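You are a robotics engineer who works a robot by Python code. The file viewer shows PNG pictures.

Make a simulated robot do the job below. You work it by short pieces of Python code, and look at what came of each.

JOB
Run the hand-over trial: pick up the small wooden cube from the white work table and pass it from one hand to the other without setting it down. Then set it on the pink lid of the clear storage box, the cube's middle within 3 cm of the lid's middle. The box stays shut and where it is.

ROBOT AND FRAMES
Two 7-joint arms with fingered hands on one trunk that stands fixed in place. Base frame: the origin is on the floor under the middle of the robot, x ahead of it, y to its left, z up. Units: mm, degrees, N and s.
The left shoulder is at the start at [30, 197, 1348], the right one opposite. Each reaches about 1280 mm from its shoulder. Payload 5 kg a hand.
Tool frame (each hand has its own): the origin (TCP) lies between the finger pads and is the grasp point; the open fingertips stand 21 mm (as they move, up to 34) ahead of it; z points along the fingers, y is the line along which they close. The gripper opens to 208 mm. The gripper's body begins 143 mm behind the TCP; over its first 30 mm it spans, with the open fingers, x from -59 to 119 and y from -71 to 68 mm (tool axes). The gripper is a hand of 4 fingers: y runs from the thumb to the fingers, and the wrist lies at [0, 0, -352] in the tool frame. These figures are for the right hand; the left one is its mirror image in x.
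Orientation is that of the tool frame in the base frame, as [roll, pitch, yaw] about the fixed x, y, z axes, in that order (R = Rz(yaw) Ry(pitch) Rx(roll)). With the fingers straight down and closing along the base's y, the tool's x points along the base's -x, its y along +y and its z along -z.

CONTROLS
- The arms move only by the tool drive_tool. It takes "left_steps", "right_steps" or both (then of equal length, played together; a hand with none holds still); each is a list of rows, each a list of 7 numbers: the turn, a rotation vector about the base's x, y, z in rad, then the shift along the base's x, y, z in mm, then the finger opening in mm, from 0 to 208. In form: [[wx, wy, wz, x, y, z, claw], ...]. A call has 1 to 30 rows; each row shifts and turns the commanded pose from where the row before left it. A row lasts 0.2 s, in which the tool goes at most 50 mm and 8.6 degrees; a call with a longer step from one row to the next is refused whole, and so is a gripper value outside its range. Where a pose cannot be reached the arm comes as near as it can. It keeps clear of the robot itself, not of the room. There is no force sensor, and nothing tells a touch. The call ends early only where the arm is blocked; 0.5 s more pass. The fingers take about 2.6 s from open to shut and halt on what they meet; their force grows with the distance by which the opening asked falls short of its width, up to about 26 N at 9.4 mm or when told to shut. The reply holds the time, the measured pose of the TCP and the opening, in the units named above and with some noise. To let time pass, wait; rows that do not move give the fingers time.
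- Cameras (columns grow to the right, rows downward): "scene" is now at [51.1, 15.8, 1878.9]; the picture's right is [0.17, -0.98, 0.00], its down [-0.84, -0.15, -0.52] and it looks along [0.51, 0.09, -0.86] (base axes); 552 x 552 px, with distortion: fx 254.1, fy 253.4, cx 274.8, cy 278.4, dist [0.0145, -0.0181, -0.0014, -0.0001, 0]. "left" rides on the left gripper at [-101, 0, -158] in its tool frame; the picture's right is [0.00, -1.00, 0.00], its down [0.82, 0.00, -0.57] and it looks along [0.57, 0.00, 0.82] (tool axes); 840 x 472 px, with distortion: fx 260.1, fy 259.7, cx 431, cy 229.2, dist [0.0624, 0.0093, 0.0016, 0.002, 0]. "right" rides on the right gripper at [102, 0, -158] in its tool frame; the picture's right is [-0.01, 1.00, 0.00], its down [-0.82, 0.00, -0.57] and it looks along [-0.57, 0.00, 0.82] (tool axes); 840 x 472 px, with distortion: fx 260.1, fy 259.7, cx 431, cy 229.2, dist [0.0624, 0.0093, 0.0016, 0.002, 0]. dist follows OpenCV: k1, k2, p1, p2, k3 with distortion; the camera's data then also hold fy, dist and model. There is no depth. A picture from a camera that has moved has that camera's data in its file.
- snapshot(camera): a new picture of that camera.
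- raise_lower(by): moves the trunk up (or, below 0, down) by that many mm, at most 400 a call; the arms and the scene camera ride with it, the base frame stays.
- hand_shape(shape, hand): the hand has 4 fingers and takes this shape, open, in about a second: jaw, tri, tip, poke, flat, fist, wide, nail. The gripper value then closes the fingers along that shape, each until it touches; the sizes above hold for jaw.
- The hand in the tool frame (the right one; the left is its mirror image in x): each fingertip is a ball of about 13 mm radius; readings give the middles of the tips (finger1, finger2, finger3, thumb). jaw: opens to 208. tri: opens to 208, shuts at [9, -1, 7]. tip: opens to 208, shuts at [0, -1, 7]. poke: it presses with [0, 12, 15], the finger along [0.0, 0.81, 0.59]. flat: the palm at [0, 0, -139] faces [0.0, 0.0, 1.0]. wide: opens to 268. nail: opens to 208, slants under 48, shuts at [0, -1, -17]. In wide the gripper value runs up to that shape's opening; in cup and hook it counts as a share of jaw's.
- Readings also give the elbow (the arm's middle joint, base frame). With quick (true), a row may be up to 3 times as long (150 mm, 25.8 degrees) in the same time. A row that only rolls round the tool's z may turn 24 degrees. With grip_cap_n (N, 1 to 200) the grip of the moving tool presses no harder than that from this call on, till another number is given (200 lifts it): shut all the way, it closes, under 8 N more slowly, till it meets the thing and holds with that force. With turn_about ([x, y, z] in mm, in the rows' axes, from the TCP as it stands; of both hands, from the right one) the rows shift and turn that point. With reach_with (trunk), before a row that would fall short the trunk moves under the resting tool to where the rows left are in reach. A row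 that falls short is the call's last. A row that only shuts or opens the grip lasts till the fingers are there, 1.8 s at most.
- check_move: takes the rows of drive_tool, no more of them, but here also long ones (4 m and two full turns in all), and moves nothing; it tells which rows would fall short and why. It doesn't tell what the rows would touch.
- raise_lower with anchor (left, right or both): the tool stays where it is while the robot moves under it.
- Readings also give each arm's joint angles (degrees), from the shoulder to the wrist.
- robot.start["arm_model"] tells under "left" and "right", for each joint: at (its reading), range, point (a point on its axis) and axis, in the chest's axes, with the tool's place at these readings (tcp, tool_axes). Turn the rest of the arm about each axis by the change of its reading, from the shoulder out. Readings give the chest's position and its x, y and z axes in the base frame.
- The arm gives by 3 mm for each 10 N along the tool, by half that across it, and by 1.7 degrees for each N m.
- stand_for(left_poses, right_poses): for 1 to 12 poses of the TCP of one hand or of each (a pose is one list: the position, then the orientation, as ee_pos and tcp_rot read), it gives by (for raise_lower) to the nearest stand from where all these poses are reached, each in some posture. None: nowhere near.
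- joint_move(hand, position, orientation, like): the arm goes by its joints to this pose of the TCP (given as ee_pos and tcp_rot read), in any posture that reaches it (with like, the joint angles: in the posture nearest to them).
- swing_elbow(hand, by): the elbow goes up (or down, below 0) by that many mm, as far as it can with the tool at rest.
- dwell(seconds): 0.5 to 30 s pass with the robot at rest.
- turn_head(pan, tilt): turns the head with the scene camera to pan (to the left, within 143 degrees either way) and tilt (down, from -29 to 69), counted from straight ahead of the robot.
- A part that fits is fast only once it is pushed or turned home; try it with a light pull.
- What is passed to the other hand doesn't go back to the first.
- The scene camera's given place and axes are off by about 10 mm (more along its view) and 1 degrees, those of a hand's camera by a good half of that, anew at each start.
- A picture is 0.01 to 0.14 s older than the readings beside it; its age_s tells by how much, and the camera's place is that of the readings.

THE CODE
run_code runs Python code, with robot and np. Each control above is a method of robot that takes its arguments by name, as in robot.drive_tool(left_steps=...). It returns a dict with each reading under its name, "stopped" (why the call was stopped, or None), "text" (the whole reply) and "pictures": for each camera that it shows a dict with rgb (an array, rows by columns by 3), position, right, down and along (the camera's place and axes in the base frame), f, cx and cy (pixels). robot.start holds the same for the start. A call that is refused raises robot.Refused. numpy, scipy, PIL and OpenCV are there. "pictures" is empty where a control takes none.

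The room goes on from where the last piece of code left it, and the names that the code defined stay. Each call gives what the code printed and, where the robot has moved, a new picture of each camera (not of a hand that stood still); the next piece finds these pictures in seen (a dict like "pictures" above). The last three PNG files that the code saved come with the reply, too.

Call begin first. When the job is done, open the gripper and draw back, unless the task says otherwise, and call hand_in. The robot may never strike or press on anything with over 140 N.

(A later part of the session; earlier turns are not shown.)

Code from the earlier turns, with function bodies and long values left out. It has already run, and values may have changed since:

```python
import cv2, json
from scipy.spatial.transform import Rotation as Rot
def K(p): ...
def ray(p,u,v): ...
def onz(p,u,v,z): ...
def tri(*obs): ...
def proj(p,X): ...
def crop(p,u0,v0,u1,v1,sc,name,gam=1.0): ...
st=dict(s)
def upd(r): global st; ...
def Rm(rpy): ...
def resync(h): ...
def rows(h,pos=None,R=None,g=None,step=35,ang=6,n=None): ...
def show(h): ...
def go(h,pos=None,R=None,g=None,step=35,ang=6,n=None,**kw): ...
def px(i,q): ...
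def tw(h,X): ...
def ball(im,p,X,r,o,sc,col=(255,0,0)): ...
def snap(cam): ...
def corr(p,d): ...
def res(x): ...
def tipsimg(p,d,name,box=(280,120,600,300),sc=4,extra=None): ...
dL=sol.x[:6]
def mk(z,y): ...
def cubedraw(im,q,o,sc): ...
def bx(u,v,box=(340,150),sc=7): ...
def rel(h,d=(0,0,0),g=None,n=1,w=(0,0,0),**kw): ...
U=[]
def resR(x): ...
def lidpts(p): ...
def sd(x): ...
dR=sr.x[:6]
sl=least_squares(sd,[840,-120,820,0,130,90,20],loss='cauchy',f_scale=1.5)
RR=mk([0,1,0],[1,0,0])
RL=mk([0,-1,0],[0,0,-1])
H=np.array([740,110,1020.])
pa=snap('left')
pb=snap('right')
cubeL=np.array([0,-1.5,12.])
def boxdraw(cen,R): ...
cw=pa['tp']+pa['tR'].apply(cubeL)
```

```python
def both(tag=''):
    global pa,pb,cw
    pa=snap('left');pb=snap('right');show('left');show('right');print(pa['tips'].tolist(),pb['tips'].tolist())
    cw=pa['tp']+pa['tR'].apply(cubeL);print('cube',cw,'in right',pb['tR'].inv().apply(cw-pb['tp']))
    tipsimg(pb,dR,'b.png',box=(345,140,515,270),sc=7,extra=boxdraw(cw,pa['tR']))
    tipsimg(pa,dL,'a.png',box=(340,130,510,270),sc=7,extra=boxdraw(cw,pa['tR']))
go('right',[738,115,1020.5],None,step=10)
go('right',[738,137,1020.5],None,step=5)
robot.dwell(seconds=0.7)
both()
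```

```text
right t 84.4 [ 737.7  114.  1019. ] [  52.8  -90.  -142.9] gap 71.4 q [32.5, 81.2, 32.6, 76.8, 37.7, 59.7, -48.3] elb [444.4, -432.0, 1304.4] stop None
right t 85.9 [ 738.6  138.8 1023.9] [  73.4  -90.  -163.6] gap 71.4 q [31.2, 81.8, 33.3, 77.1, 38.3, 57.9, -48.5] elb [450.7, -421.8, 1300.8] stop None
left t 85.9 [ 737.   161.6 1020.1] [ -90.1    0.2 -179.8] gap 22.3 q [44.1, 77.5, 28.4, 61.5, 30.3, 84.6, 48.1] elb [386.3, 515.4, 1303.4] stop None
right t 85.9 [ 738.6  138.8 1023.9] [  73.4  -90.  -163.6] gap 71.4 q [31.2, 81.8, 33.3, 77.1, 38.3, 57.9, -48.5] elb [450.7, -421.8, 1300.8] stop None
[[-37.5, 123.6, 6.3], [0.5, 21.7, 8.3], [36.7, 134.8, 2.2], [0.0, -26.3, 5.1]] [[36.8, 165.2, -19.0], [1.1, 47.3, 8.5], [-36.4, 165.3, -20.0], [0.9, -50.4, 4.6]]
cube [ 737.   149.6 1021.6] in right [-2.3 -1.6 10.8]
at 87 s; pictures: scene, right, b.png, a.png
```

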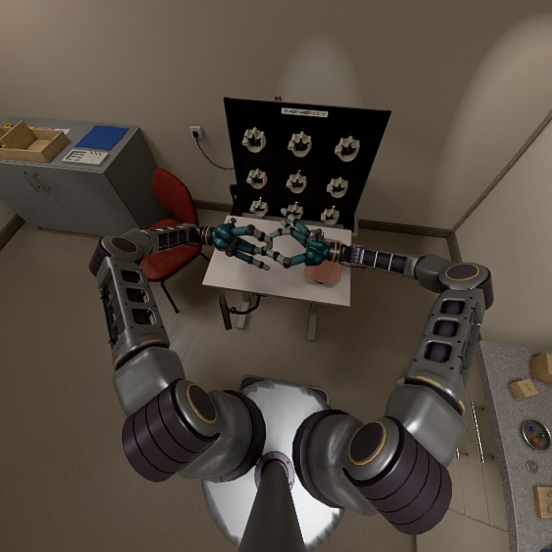

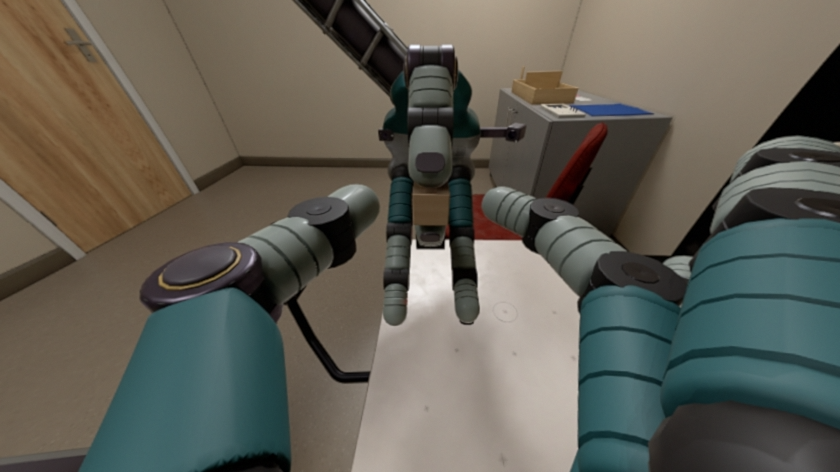

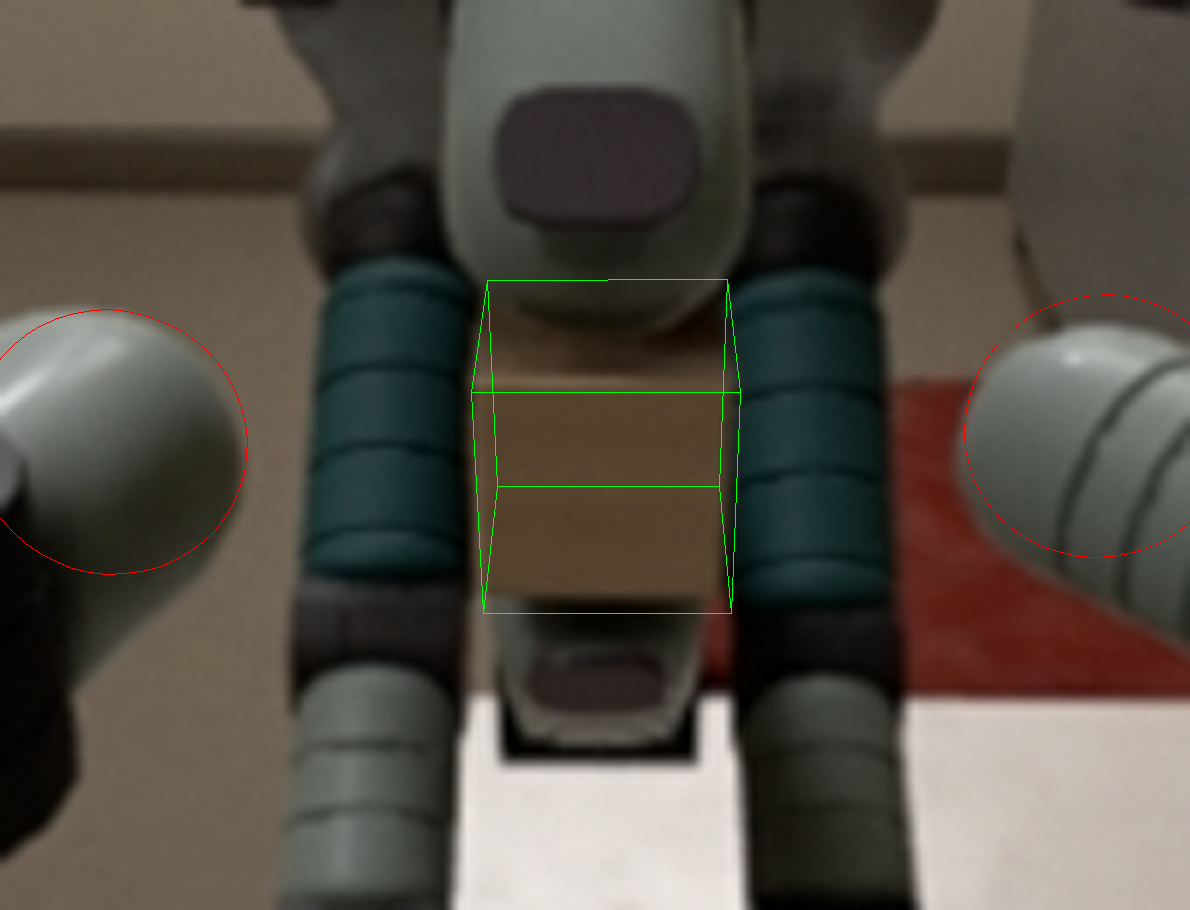

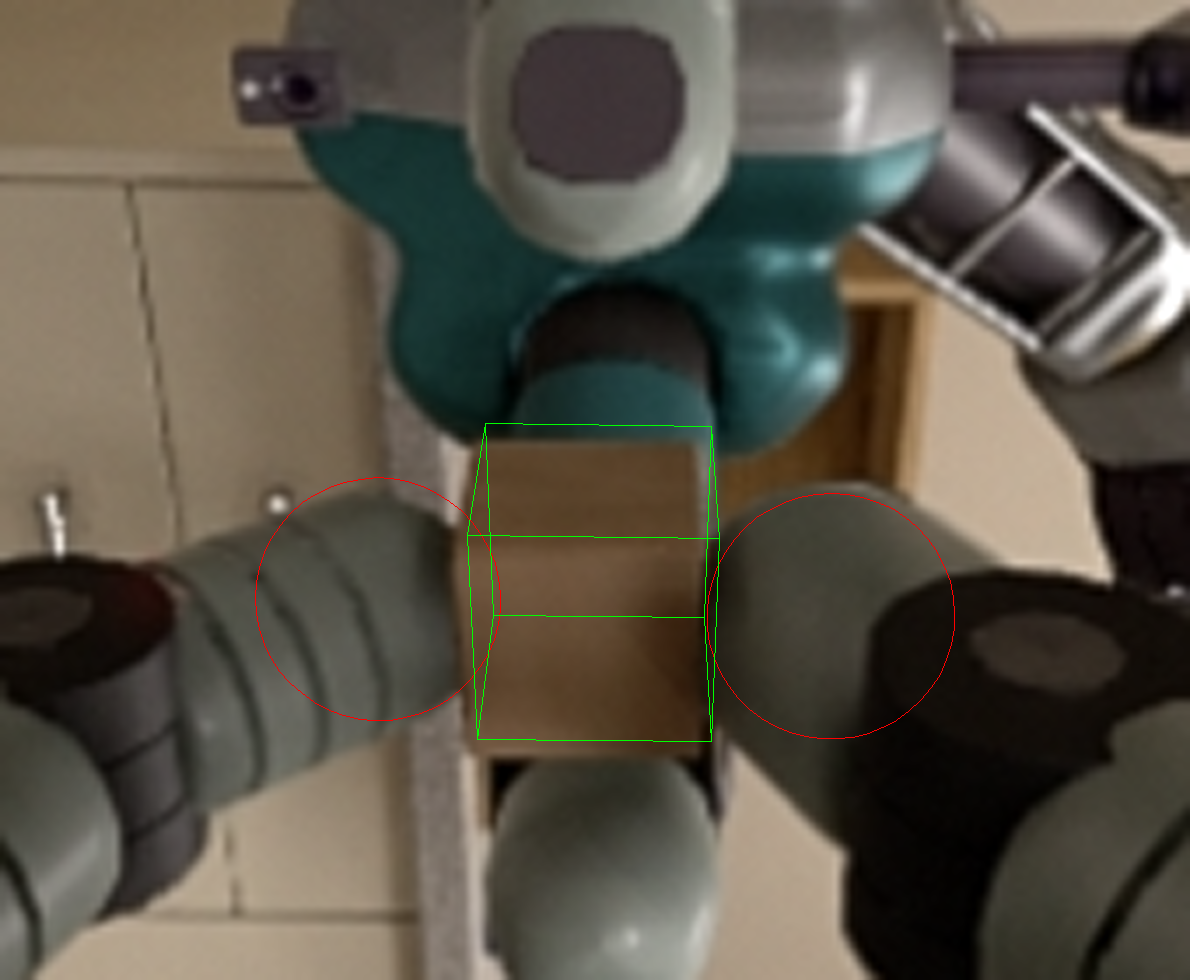

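```python
rel('right',(0,0,-2),n=2)
robot.dwell(seconds=0.5)
rel('right',g=0,n=1,grip_cap_n=12)
for i in range(4):
    r=upd(robot.dwell(seconds=0.5));print(st['right_finger_gap'],st['right_fingertips'],st['left_finger_gap'])
both()
```

```text
right t 87.3 [ 738.8  136.9 1019.9] [103.7 -90.  166.3] gap 71.4 q [31.3, 82.0, 33.2, 77.1, 38.3, 57.8, -48.7] elb [452.0, -421.1, 1302.9] stop None
  tips [[36.8, 165.2, -19.0], [1.1, 47.3, 8.5], [-36.4, 165.3, -20.0], [0.9, -50.4, 4.6]]
right t 90.6 [ 738.2  137.1 1019.6] [124.6 -90.  145.3] gap 21.6 q [31.2, 82.0, 33.2, 77.0, 38.3, 57.9, -48.6] elb [452.0, -421.1, 1302.9] stop None
  tips [[37.0, 148.1, -7.7], [-0.2, 21.5, 7.9], [-37.4, 148.5, -8.0], [0.2, -24.7, 4.5]]
21.3 [[36.5, 132.1, 2.7], [-0.2, 21.5, 7.9], [-36.4, 132.2, 2.2], [0.2, -24.7, 4.5]] 22.3
21.3 [[37.1, 124.5, 5.8], [-0.2, 21.5, 7.9], [-37.4, 124.7, 5.9], [0.2, -24.7, 4.5]] 22.3
21.3 [[37.1, 124.5, 5.8], [-0.2, 21.5, 7.9], [-37.4, 124.7, 5.9], [0.2, -24.7, 4.5]] 22.3
21.3 [[37.1, 124.5, 5.8], [-0.2, 21.5, 7.9], [-37.4, 124.7, 5.9], [0.2, -24.7, 4.5]] 22.3
left t 92.6 [ 736.8  161.4 1020.1] [ -90.1    0.2 -179.9] gap 22.3 q [44.1, 77.5, 28.4, 61.5, 30.3, 84.5, 48.1] elb [386.3, 517.5, 1301.9] stop None
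right t 92.6 [ 738.2  137.  1019.6] [122.9 -90.  147. ] gap 21.3 q [31.2, 81.9, 33.2, 77.1, 38.3, 57.8, -48.6] elb [452.0, -421.1, 1302.9] stop None
[[-37.5, 123.6, 6.3], [0.5, 21.7, 8.3], [36.7, 134.8, 2.2], [0.0, -26.3, 5.1]] [[37.1, 124.5, 5.8], [-0.2, 21.5, 7.9], [-37.4, 124.7, 5.9], [0.2, -24.7, 4.5]]
cube [ 736.8  149.4 1021.6] in right [ 2.  -1.4 12.4]
at 93 s; pictures: scene, right, b.png, a.png
```

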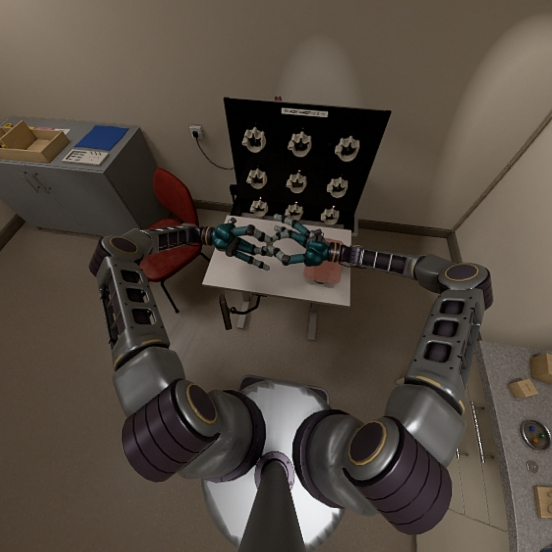

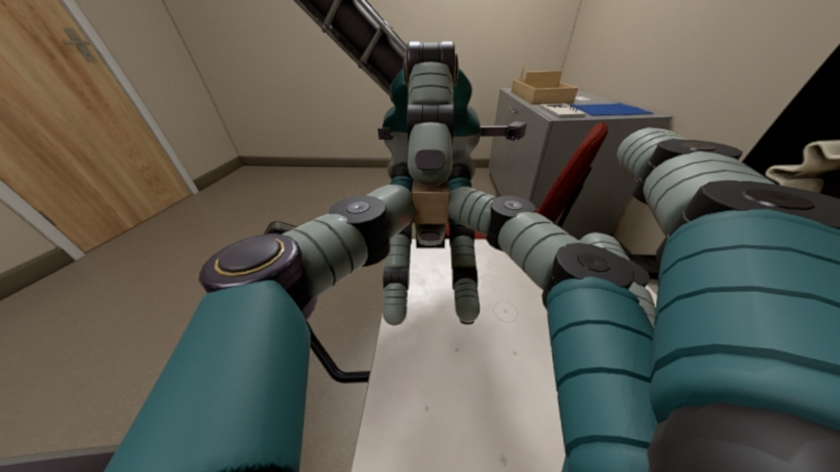

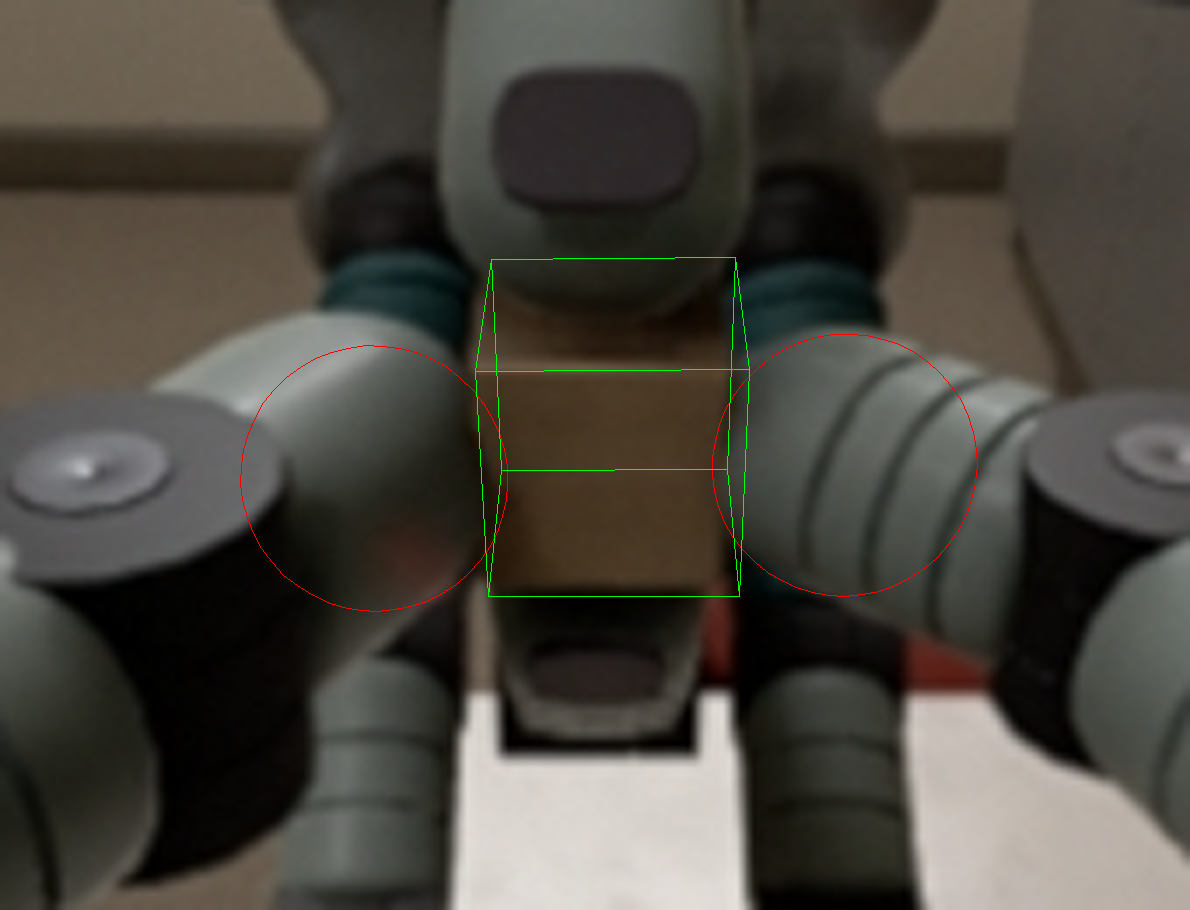

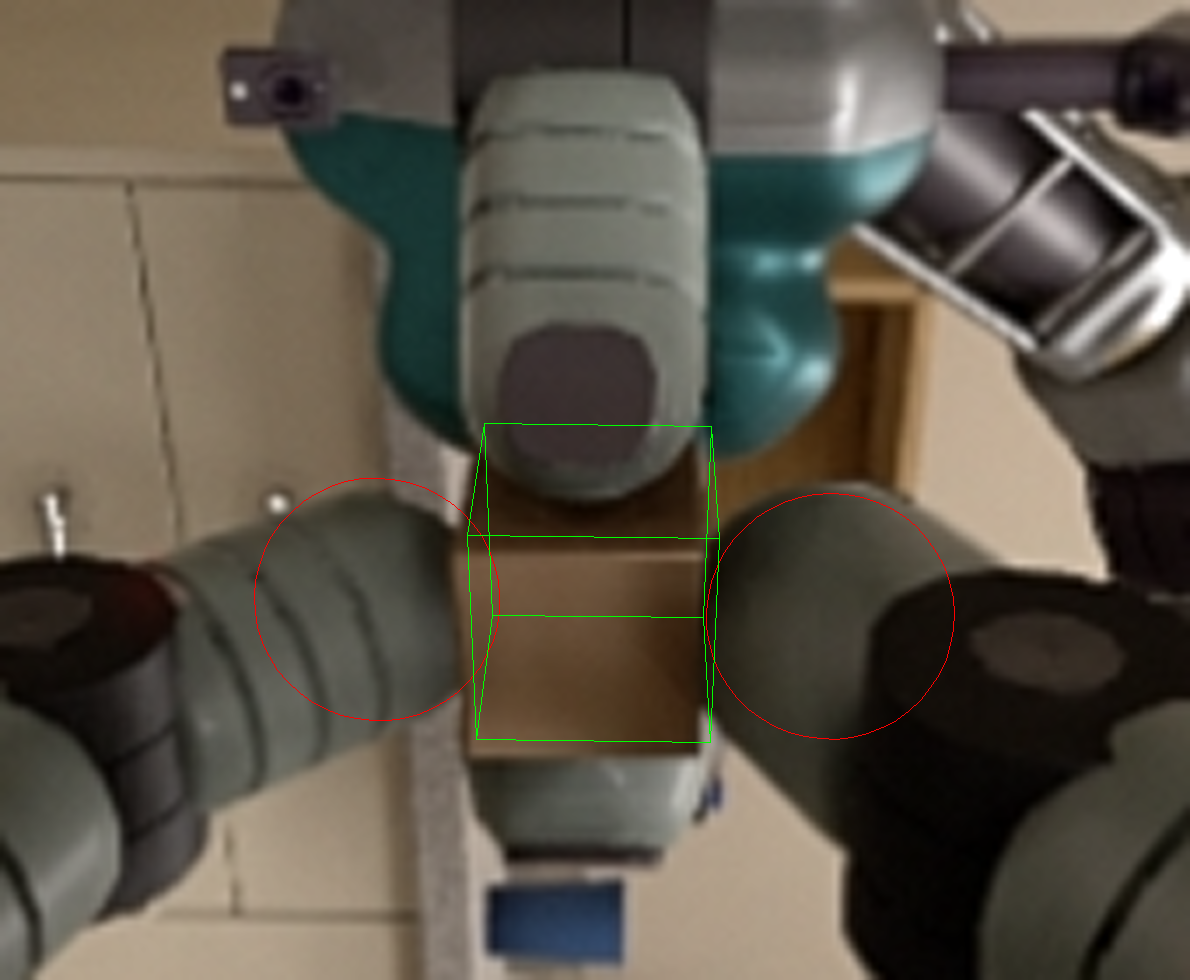

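```python
rel('left',g=110,n=1)
robot.dwell(seconds=0.8)
rel('left',(0,100,0),n=6)
robot.dwell(seconds=0.5)
pa=snap('left');pb=snap('right');show('right');print(pb['tips'].tolist())
cubeR=np.array([1,-1.5,12.5])
cw=pb['tp']+pb['tR'].apply(cubeR)
tipsimg(pb,dR,'b.png',box=(345,140,515,270),sc=7,extra=boxdraw(cw,pb['tR']))
tipsimg(pa,dL,'a.png',box=(350,100,500,220),sc=8,extra=boxdraw(cw,pb['tR']))
```

```text
left t 95.3 [ 737.4  162.3 1019.6] [ -90.1    0.2 -179.9] gap 109.6 q [44.0, 77.6, 28.4, 61.4, 30.3, 84.5, 48.1] elb [386.6, 513.6, 1305.5] stop None
  tips [[-36.7, 164.4, -19.0], [0.4, 68.5, 8.5], [36.9, 164.7, -19.8], [0.4, -70.5, 5.0]]
left t 97.7 [ 737.9  260.3 1019.9] [ -90.2    0.1 -179.9] gap 109.6 q [45.6, 80.2, 26.7, 47.4, 29.3, 96.8, 51.6] elb [378.0, 517.5, 1278.1] stop None
  tips [[-36.7, 164.4, -19.0], [0.4, 68.5, 8.5], [36.9, 164.7, -19.8], [0.4, -70.5, 5.0]]
right t 97.7 [ 738.   136.8 1019.6] [139.3 -89.9 130.6] gap 21.3 q [31.2, 81.9, 33.2, 77.1, 38.3, 57.9, -48.6] elb [449.3, -423.9, 1300.7] stop None
[[37.1, 124.5, 5.8], [-0.2, 21.5, 7.9], [-37.4, 124.7, 5.9], [0.2, -24.7, 4.5]]
at 98 s; pictures: scene, left, b.png, a.png
```

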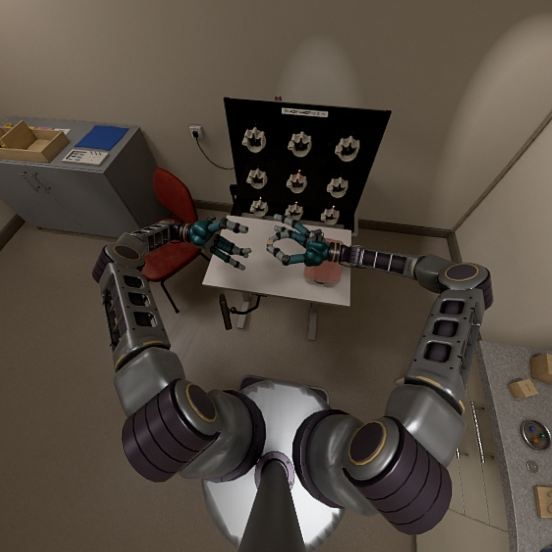

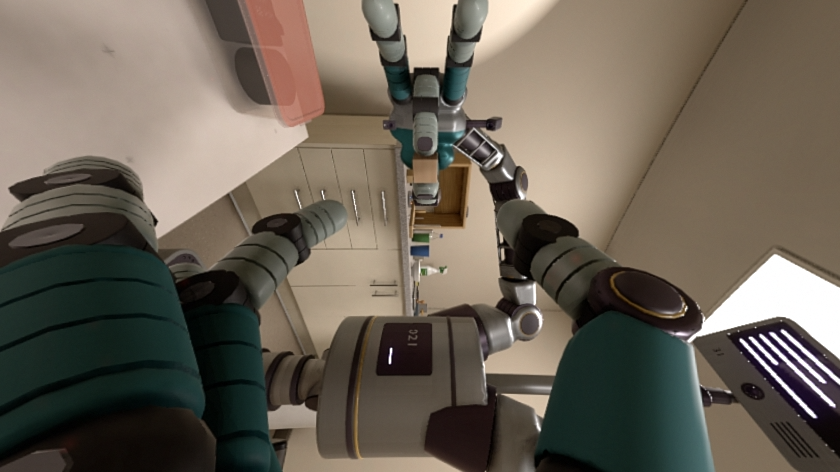

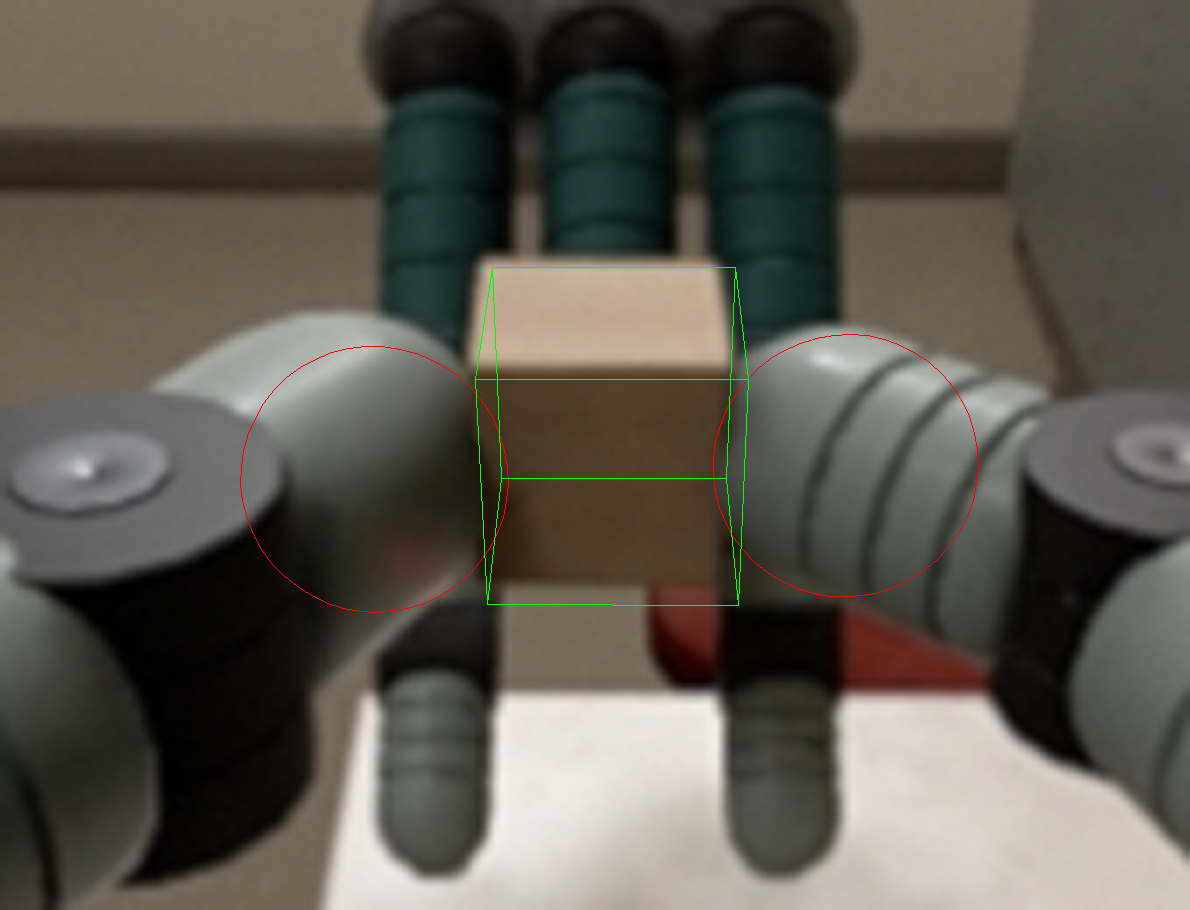

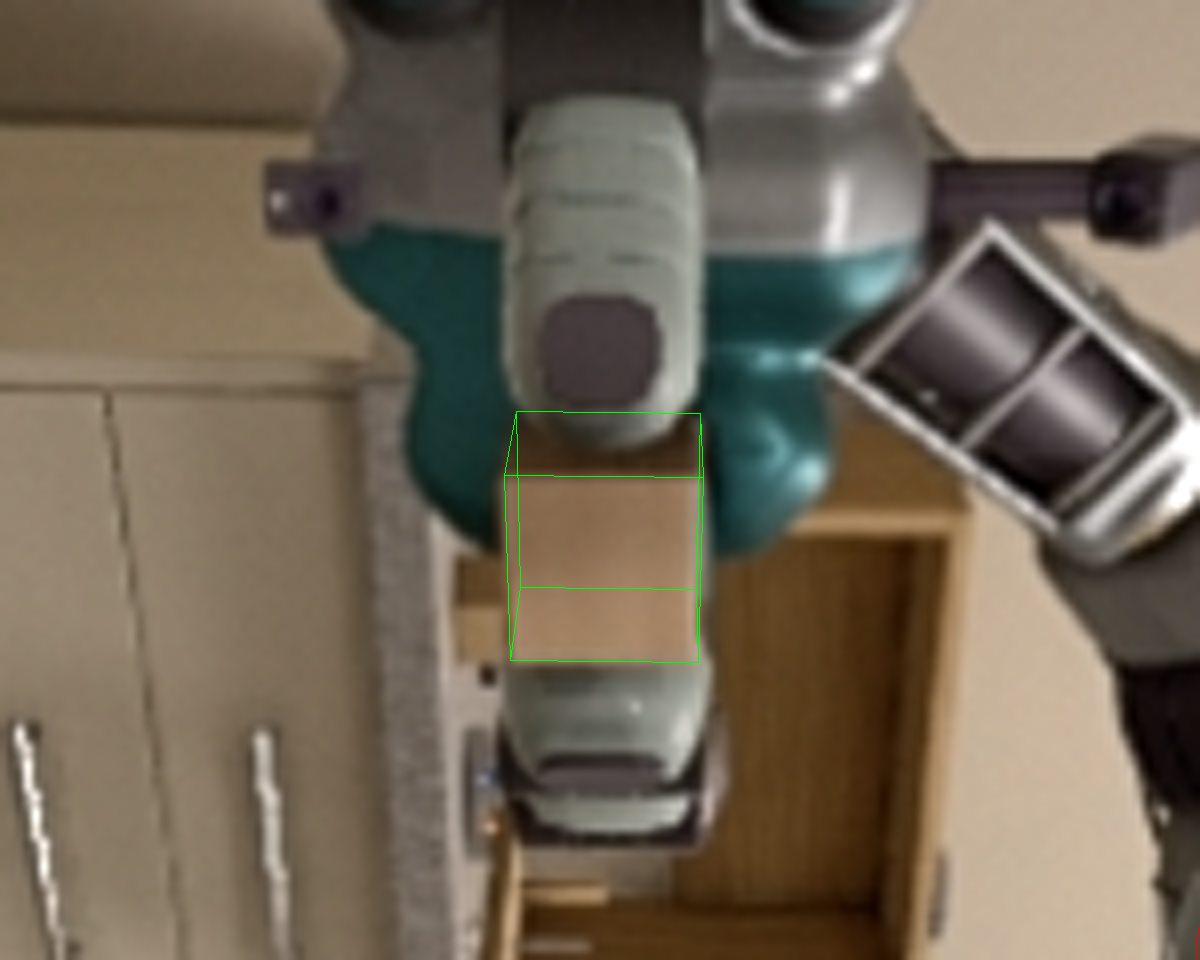

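```python
Rp=Rm([180,0,177])
go('right',[800,-60,1000],Rm([180,0,130]),step=20,ang=4)
go('right',[863,-109,900],Rp,step=15,ang=4)
Rv=mk([0.25,-1,0],[1,0,0])
print(robot.check_move(left_steps=rows('left',[740,230,900],Rv))['text'])
go('left',[740,260,1000],Rv,step=20,ang=6)
go('left',[740,220,880],Rv,step=20,ang=6)
robot.dwell(seconds=0.5)
pa=snap('left');pb=snap('right');print(pb['tips'].tolist())
```

```text
right t 103.7 [ 800.3  -60.3 1000.7] [179.9  -0.1 130. ] gap 21.3 q [-15.2, 56.5, -9.5, 76.7, -15.1, 51.4, -20.4] elb [437.9, -178.5, 1600.8] stop None
right t 106.8 [ 862.2 -110.   901.4] [-179.6   -0.1  177.1] gap 21.3 q [-3.2, 68.7, 0.8, 61.0, -26.3, 54.4, -67.3] elb [488.9, -217.7, 1485.2] stop None
every row is in reach
left fingertips at the last pose, as now bent (base frame): [[894.0, 287.0, 938.0], [807.0, 238.0, 901.0], [894.0, 287.0, 864.0], [673.0, 206.0, 900.0]]
left t 110.4 [740.5 260.3 998.6] [111.   89.5  35. ] gap 109.7 q [62.4, 81.2, 47.6, 67.1, 15.8, 73.5, -36.3] elb [280.4, 596.4, 1248.9] stop None
left t 112.2 [738.3 219.3 882. ] [ -41.2   89.4 -117.1] gap 109.7 q [58.6, 92.7, 44.3, 55.9, 14.3, 75.6, -40.9] elb [306.8, 545.2, 1162.1] stop None
[[37.1, 124.5, 5.8], [-0.2, 21.5, 7.9], [-37.4, 124.7, 5.9], [0.9, -25.1, 4.9]]
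at 113 s; pictures: scene, right, left
```

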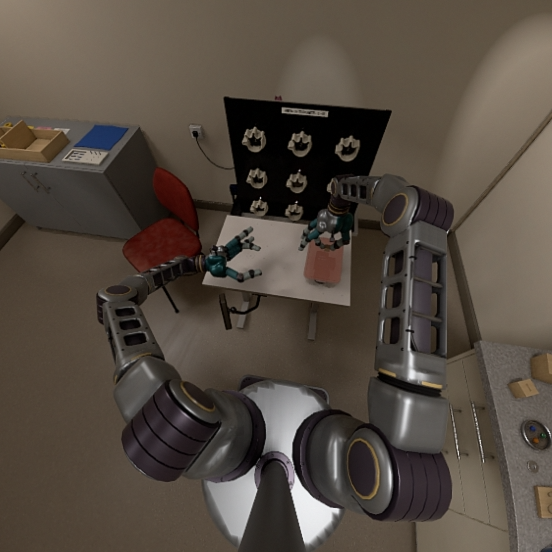

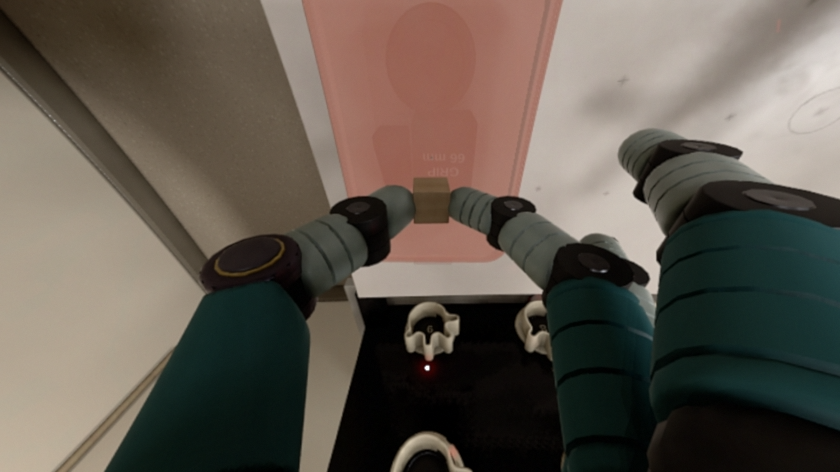

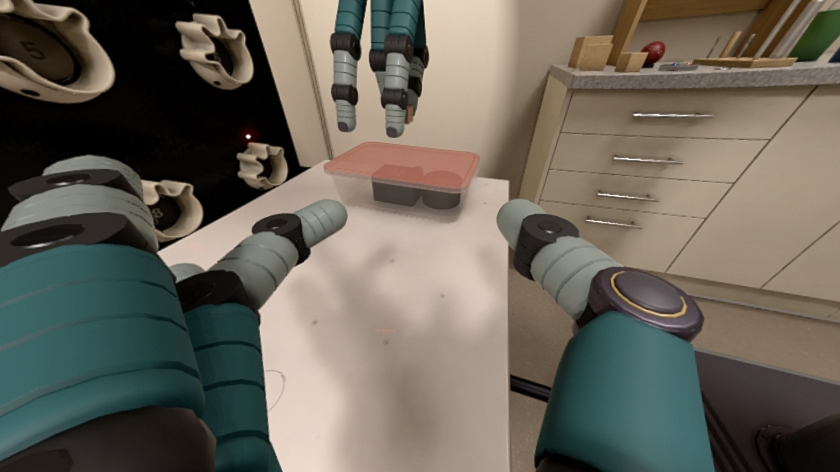

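```python
def lidoutline(x,dz=0):
    pts=[]
    for k,(a,b) in enumerate([(1,1),(-1,1),(-1,-1),(1,-1)]):
        for t in np.linspace(k*np.pi/2,(k+1)*np.pi/2,8):
            pts.append([a*(x[4]-x[6])+x[6]*np.cos(t),b*(x[5]-x[6])+x[6]*np.sin(t),0])
    return Rot.from_rotvec([0,0,x[3]]).apply(pts)+[x[0],x[1],x[2]+dz]
def liddraw(x):
    def f(im,q,o,sc):
        uv=proj(q,lidoutline(x));cv2.polylines(im,[((uv-o+0.5)*sc).astype(np.int32)],True,(0,255,0),1)
        c=((proj(q,x[:3])[0]-o+0.5)*sc).astype(int);cv2.drawMarker(im,tuple(map(int,c)),(0,0,255))
    return f
tipsimg(pa,dL,'a.png',box=(310,100,500,225),sc=7,extra=liddraw(sl.x))
tipsimg(U[0],dR,'b.png',box=(370,85,560,285),sc=5,extra=liddraw(sl.x))
tipsimg(U[3],dR,'c.png',box=(220,0,540,220),sc=4,extra=liddraw(sl.x))
```

```text
at 113 s; pictures: a.png, b.png, c.png
```

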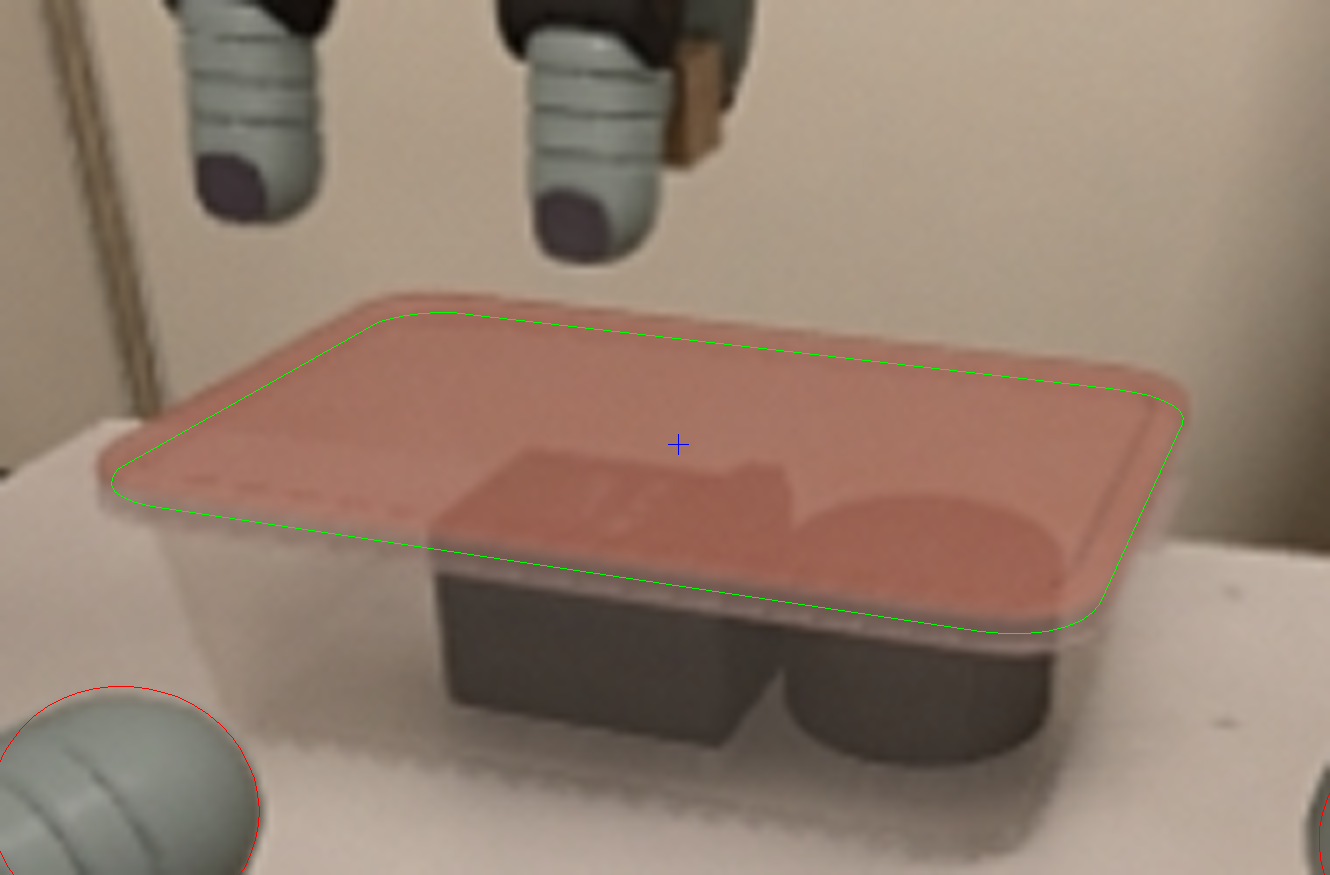

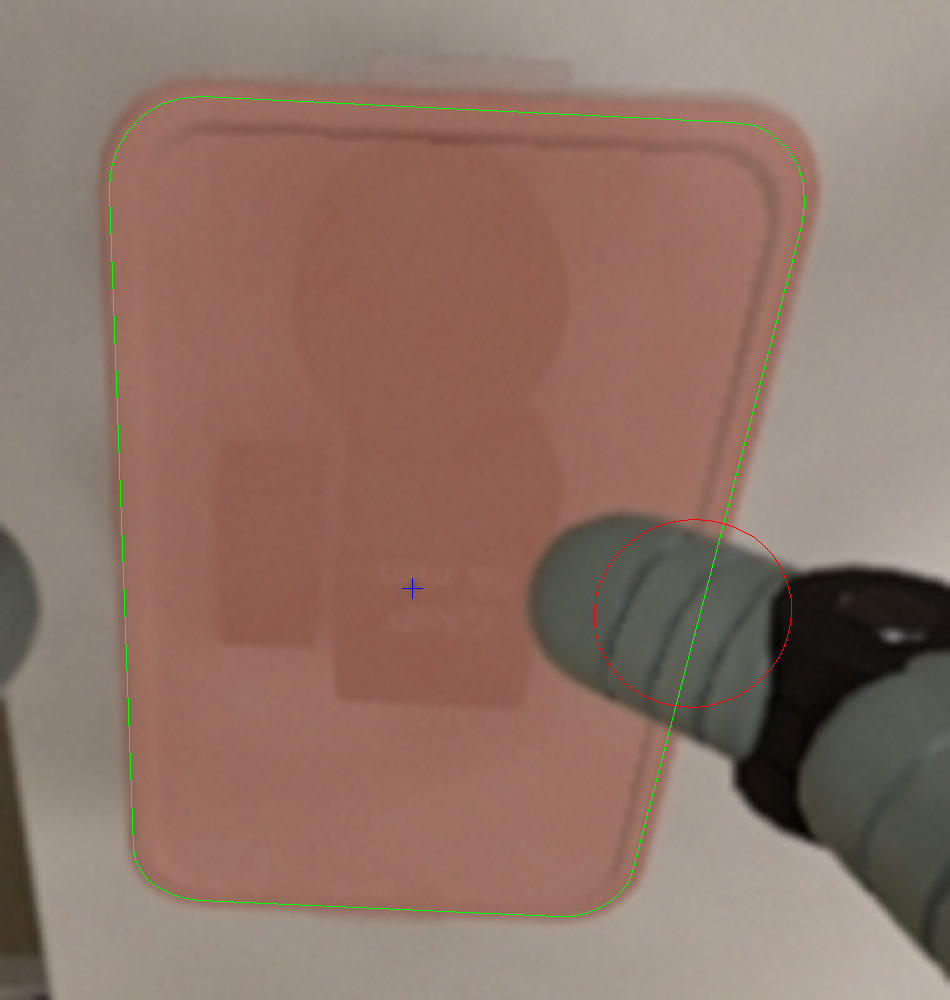

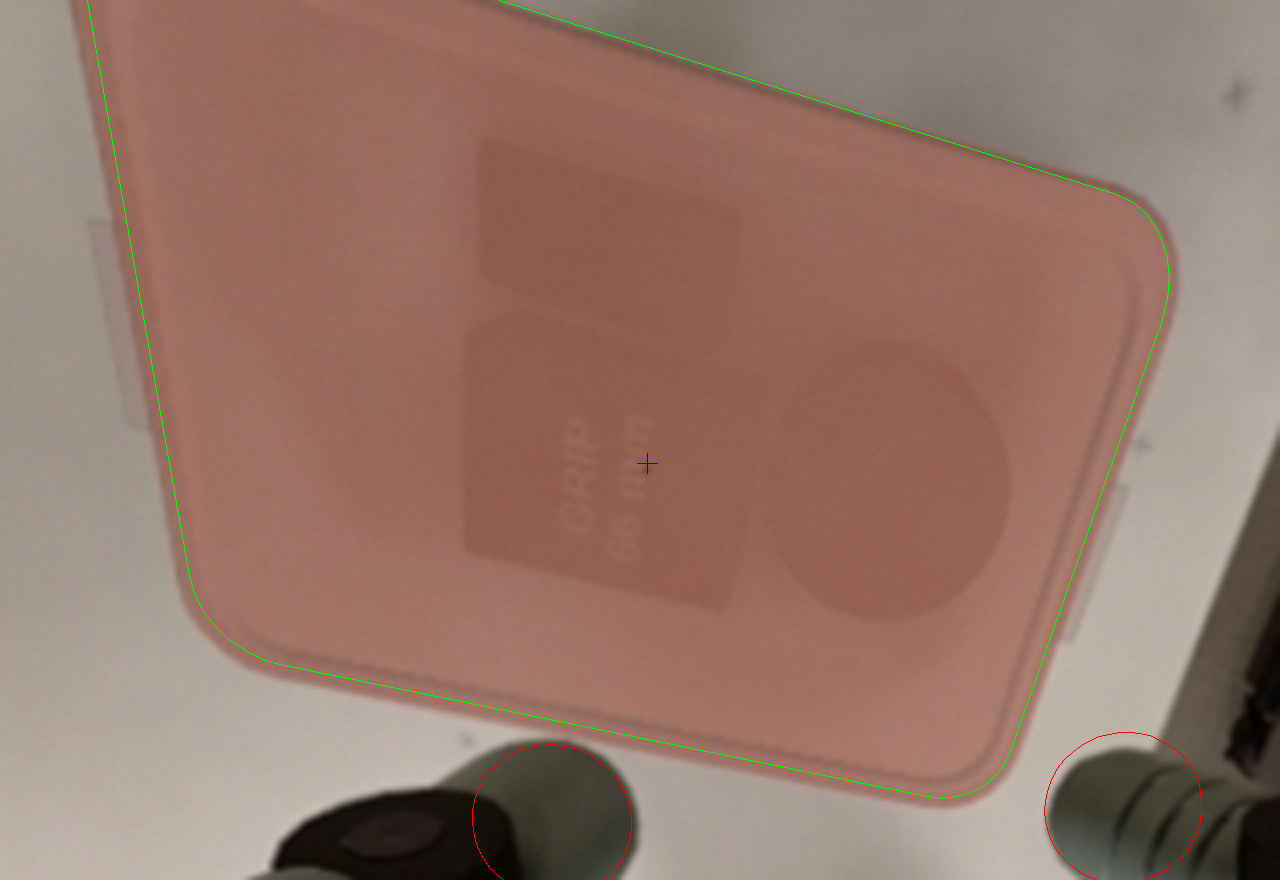

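```python
lid=sl.x.copy();lid[2]=801;lid[0]=861.5;lid[4]=135.5;lid[5]=90.5
Rp=Rm([180,0,165])
go('left',[755,160,880],None,step=20)
go('right',[862,-109,860],Rp,step=10,ang=3)
go('right',[862,-109,839],Rp,step=5,ang=3)
def look():
    global pa,pb,cw
    robot.dwell(seconds=0.5)
    pa=snap('left');pb=snap('right');show('right');print(pb['tips'].tolist())
    cw=pb['tp']+pb['tR'].apply(cubeR);print('cube',cw)
    u,v=proj(corr(pa,dL),[862,-110,815])[0].astype(int)
    def ex(im,q,o,sc): liddraw(lid)(im,q,o,sc)
    tipsimg(pa,dL,'a.png',box=(u-60,v-45,u+60,v+40),sc=10,extra=ex)
    tipsimg(pb,dR,'b.png',box=(345,130,515,250),sc=7,extra=ex)
look()
```

```text
left t 114.0 [754.3 160.7 879. ] [ -55.9   89.5 -131.9] gap 109.7 q [56.2, 93.7, 44.6, 58.9, 15.1, 70.1, -41.6] elb [321.8, 527.7, 1162.2] stop None
right t 115.5 [ 863.4 -109.   859.5] [179.9  -0.1 165. ] gap 21.1 q [-3.2, 71.9, -1.5, 59.5, -23.8, 51.7, -56.9] elb [499.4, -211.5, 1455.9] stop None
right t 117.1 [ 860.6 -108.5  837. ] [179.9   0.  165.1] gap 21.1 q [-2.8, 73.5, -1.7, 59.0, -24.0, 50.5, -56.9] elb [501.3, -208.7, 1443.7] stop None
right t 117.1 [ 860.6 -108.5  837. ] [179.9   0.  165.1] gap 21.1 q [-2.8, 73.5, -1.7, 59.0, -24.0, 50.5, -56.9] elb [501.3, -208.7, 1443.7] stop None
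[[37.1, 124.5, 5.8], [-0.2, 21.5, 7.9], [-37.4, 124.7, 5.9], [0.9, -25.1, 4.9]]
cube [ 859.3 -109.7  824.5]
at 118 s; pictures: scene, right, left, a.png, b.png
```

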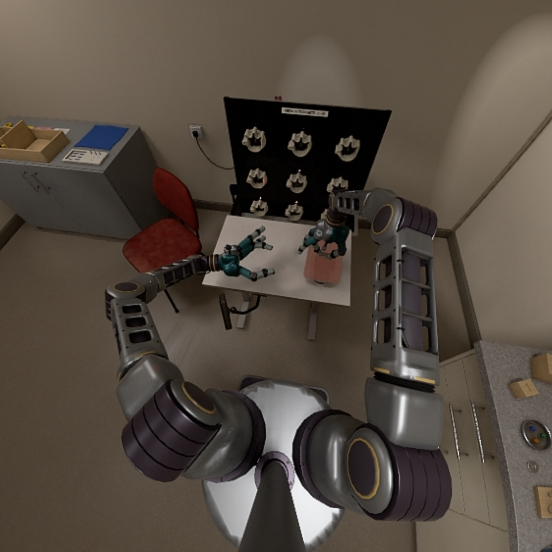

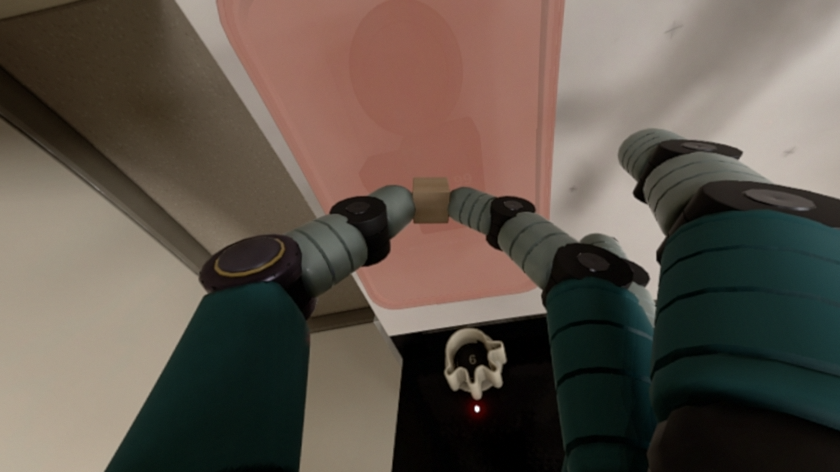

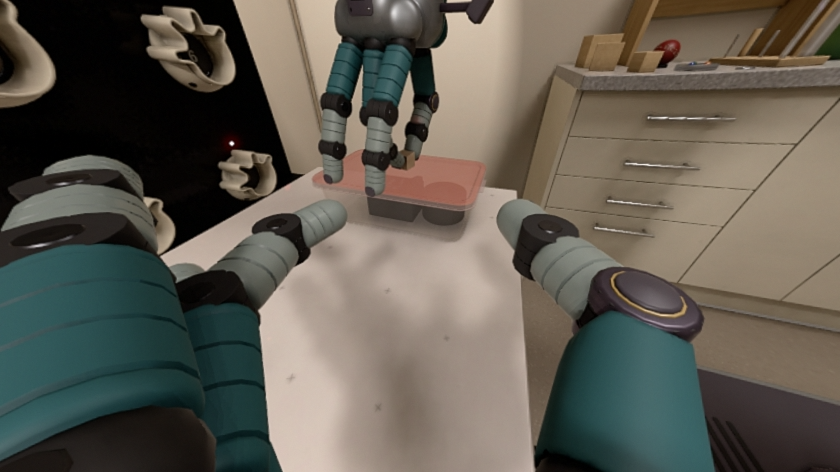

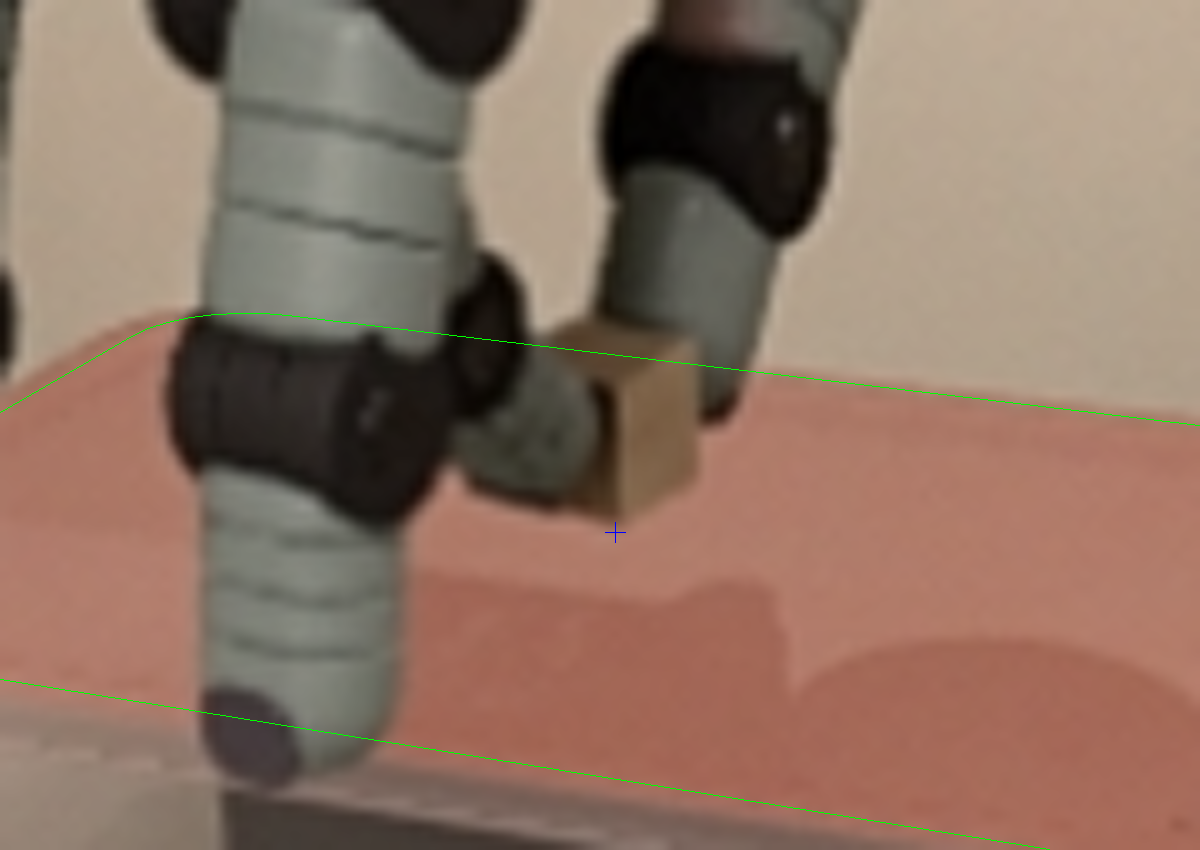

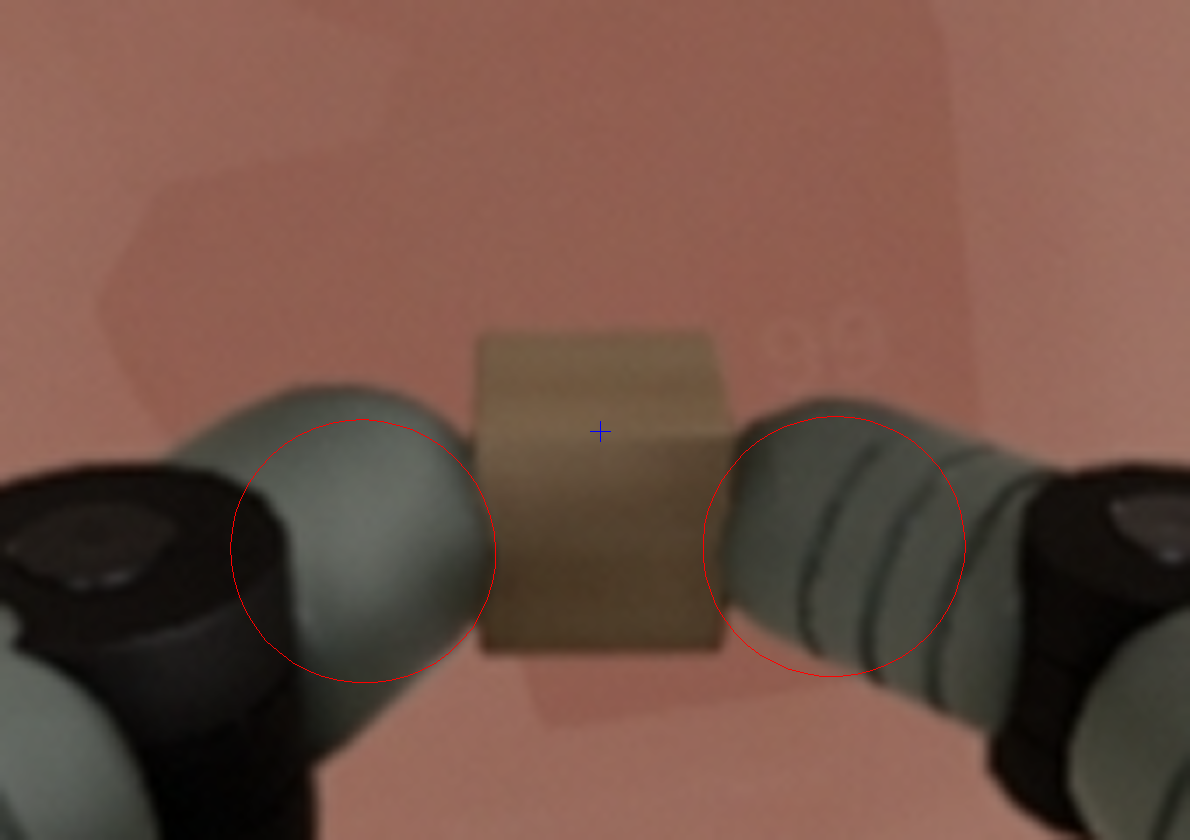

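```python
def gray(p,b): return cv2.cvtColor(p['rgb'][b[1]:b[3],b[0]:b[2]],cv2.COLOR_RGB2GRAY).astype(np.float32)
def shift(p0,p1,b):
    t=gray(p0,b);I=cv2.cvtColor(p1['rgb'],cv2.COLOR_RGB2GRAY).astype(np.float32)
    I=I[b[1]-12:b[3]+12,b[0]-12:b[2]+12]
    t=cv2.resize(t,None,fx=8,fy=8,interpolation=cv2.INTER_CUBIC);I=cv2.resize(I,None,fx=8,fy=8,interpolation=cv2.INTER_CUBIC)
    m=cv2.matchTemplate(I,t,cv2.TM_CCOEFF_NORMED);_,v,_,l=cv2.minMaxLoc(m)
    return [l[0]/8-12,l[1]/8-12,round(v,2)]
pa0,pb0=pa,pb
bC=(408,172,454,228);bLc=(398,149,418,172);bLf=(362,165,388,197)
hist=[]
def stepdown(dz,dx=0):
    global pa,pb
    r=upd(robot.drive_tool(right_steps=[[0,0,0,dx/2,0,-dz/2,0]]*2));robot.dwell(seconds=0.5)
    pa=snap('left');pb=snap('right');sC=shift(pb0,pb,bC);hist.append((pa,pb))
    print(pb['tp'],'cam z %.1f'%pb['position'][2],'cubeR',sC,'cubeL',shift(pa0,pa,bLc),'spareL',shift(pa0,pa,bLf),pb['tips'][[1,3]].tolist(),st['right_finger_gap'],r['stopped'])
    return sC
for dz,dx in [(4,2),(2,0),(2,0),(2,0),(2,0)]:
    sC=stepdown(dz,dx)
    if abs(sC[1])>0.5: break
look()
```

```text
[ 863.5 -109.   834.1] cam z 991.6 cubeR [0.0, 0.0, 1.0] cubeL [-1.375, 1.75, 0.98] spareL [-1.625, 2.375, 0.97] [[-0.2, 21.5, 7.9], [0.9, -25.1, 4.9]] 21.1 None
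[ 862.8 -109.2  832.4] cam z 989.0 cubeR [0.0, 0.0, 1.0] cubeL [-0.75, 2.75, 0.98] spareL [-0.75, 3.75, 0.96] [[-0.2, 21.5, 7.9], [0.9, -25.1, 4.9]] 21.1 None
[ 863.1 -109.3  830.6] cam z 987.7 cubeR [0.0, 0.0, 1.0] cubeL [-1.125, 3.875, 0.98] spareL [-1.0, 5.0, 0.95] [[-0.2, 21.5, 7.9], [0.9, -25.1, 4.9]] 21.1 None
[ 863.1 -106.9  830. ] cam z 986.1 cubeR [-0.125, 0.125, 0.99] cubeL [-1.125, 4.375, 0.97] spareL [-1.0, 5.875, 0.94] [[-0.2, 21.5, 7.9], [0.9, -25.1, 4.9]] 20.5 None
[ 863.  -107.2  829.5] cam z 985.6 cubeR [-0.125, 0.25, 0.99] cubeL [-1.0, 4.5, 0.98] spareL [-0.875, 6.0, 0.94] [[-0.2, 21.5, 7.9], [0.9, -25.1, 4.9]] 20.9 None
right t 123.0 [ 863.  -107.2  829.5] [179.8   0.  165.1] gap 20.9 q [-2.5, 74.6, -1.6, 57.9, -24.0, 50.4, -57.2] elb [501.6, -208.3, 1434.9] stop None
[[37.1, 124.5, 5.8], [-0.2, 21.5, 7.9], [-37.4, 124.7, 5.9], [0.9, -25.1, 4.9]]
cube [ 861.7 -108.4  817. ]
at 124 s; pictures: scene, right, a.png, b.png
```

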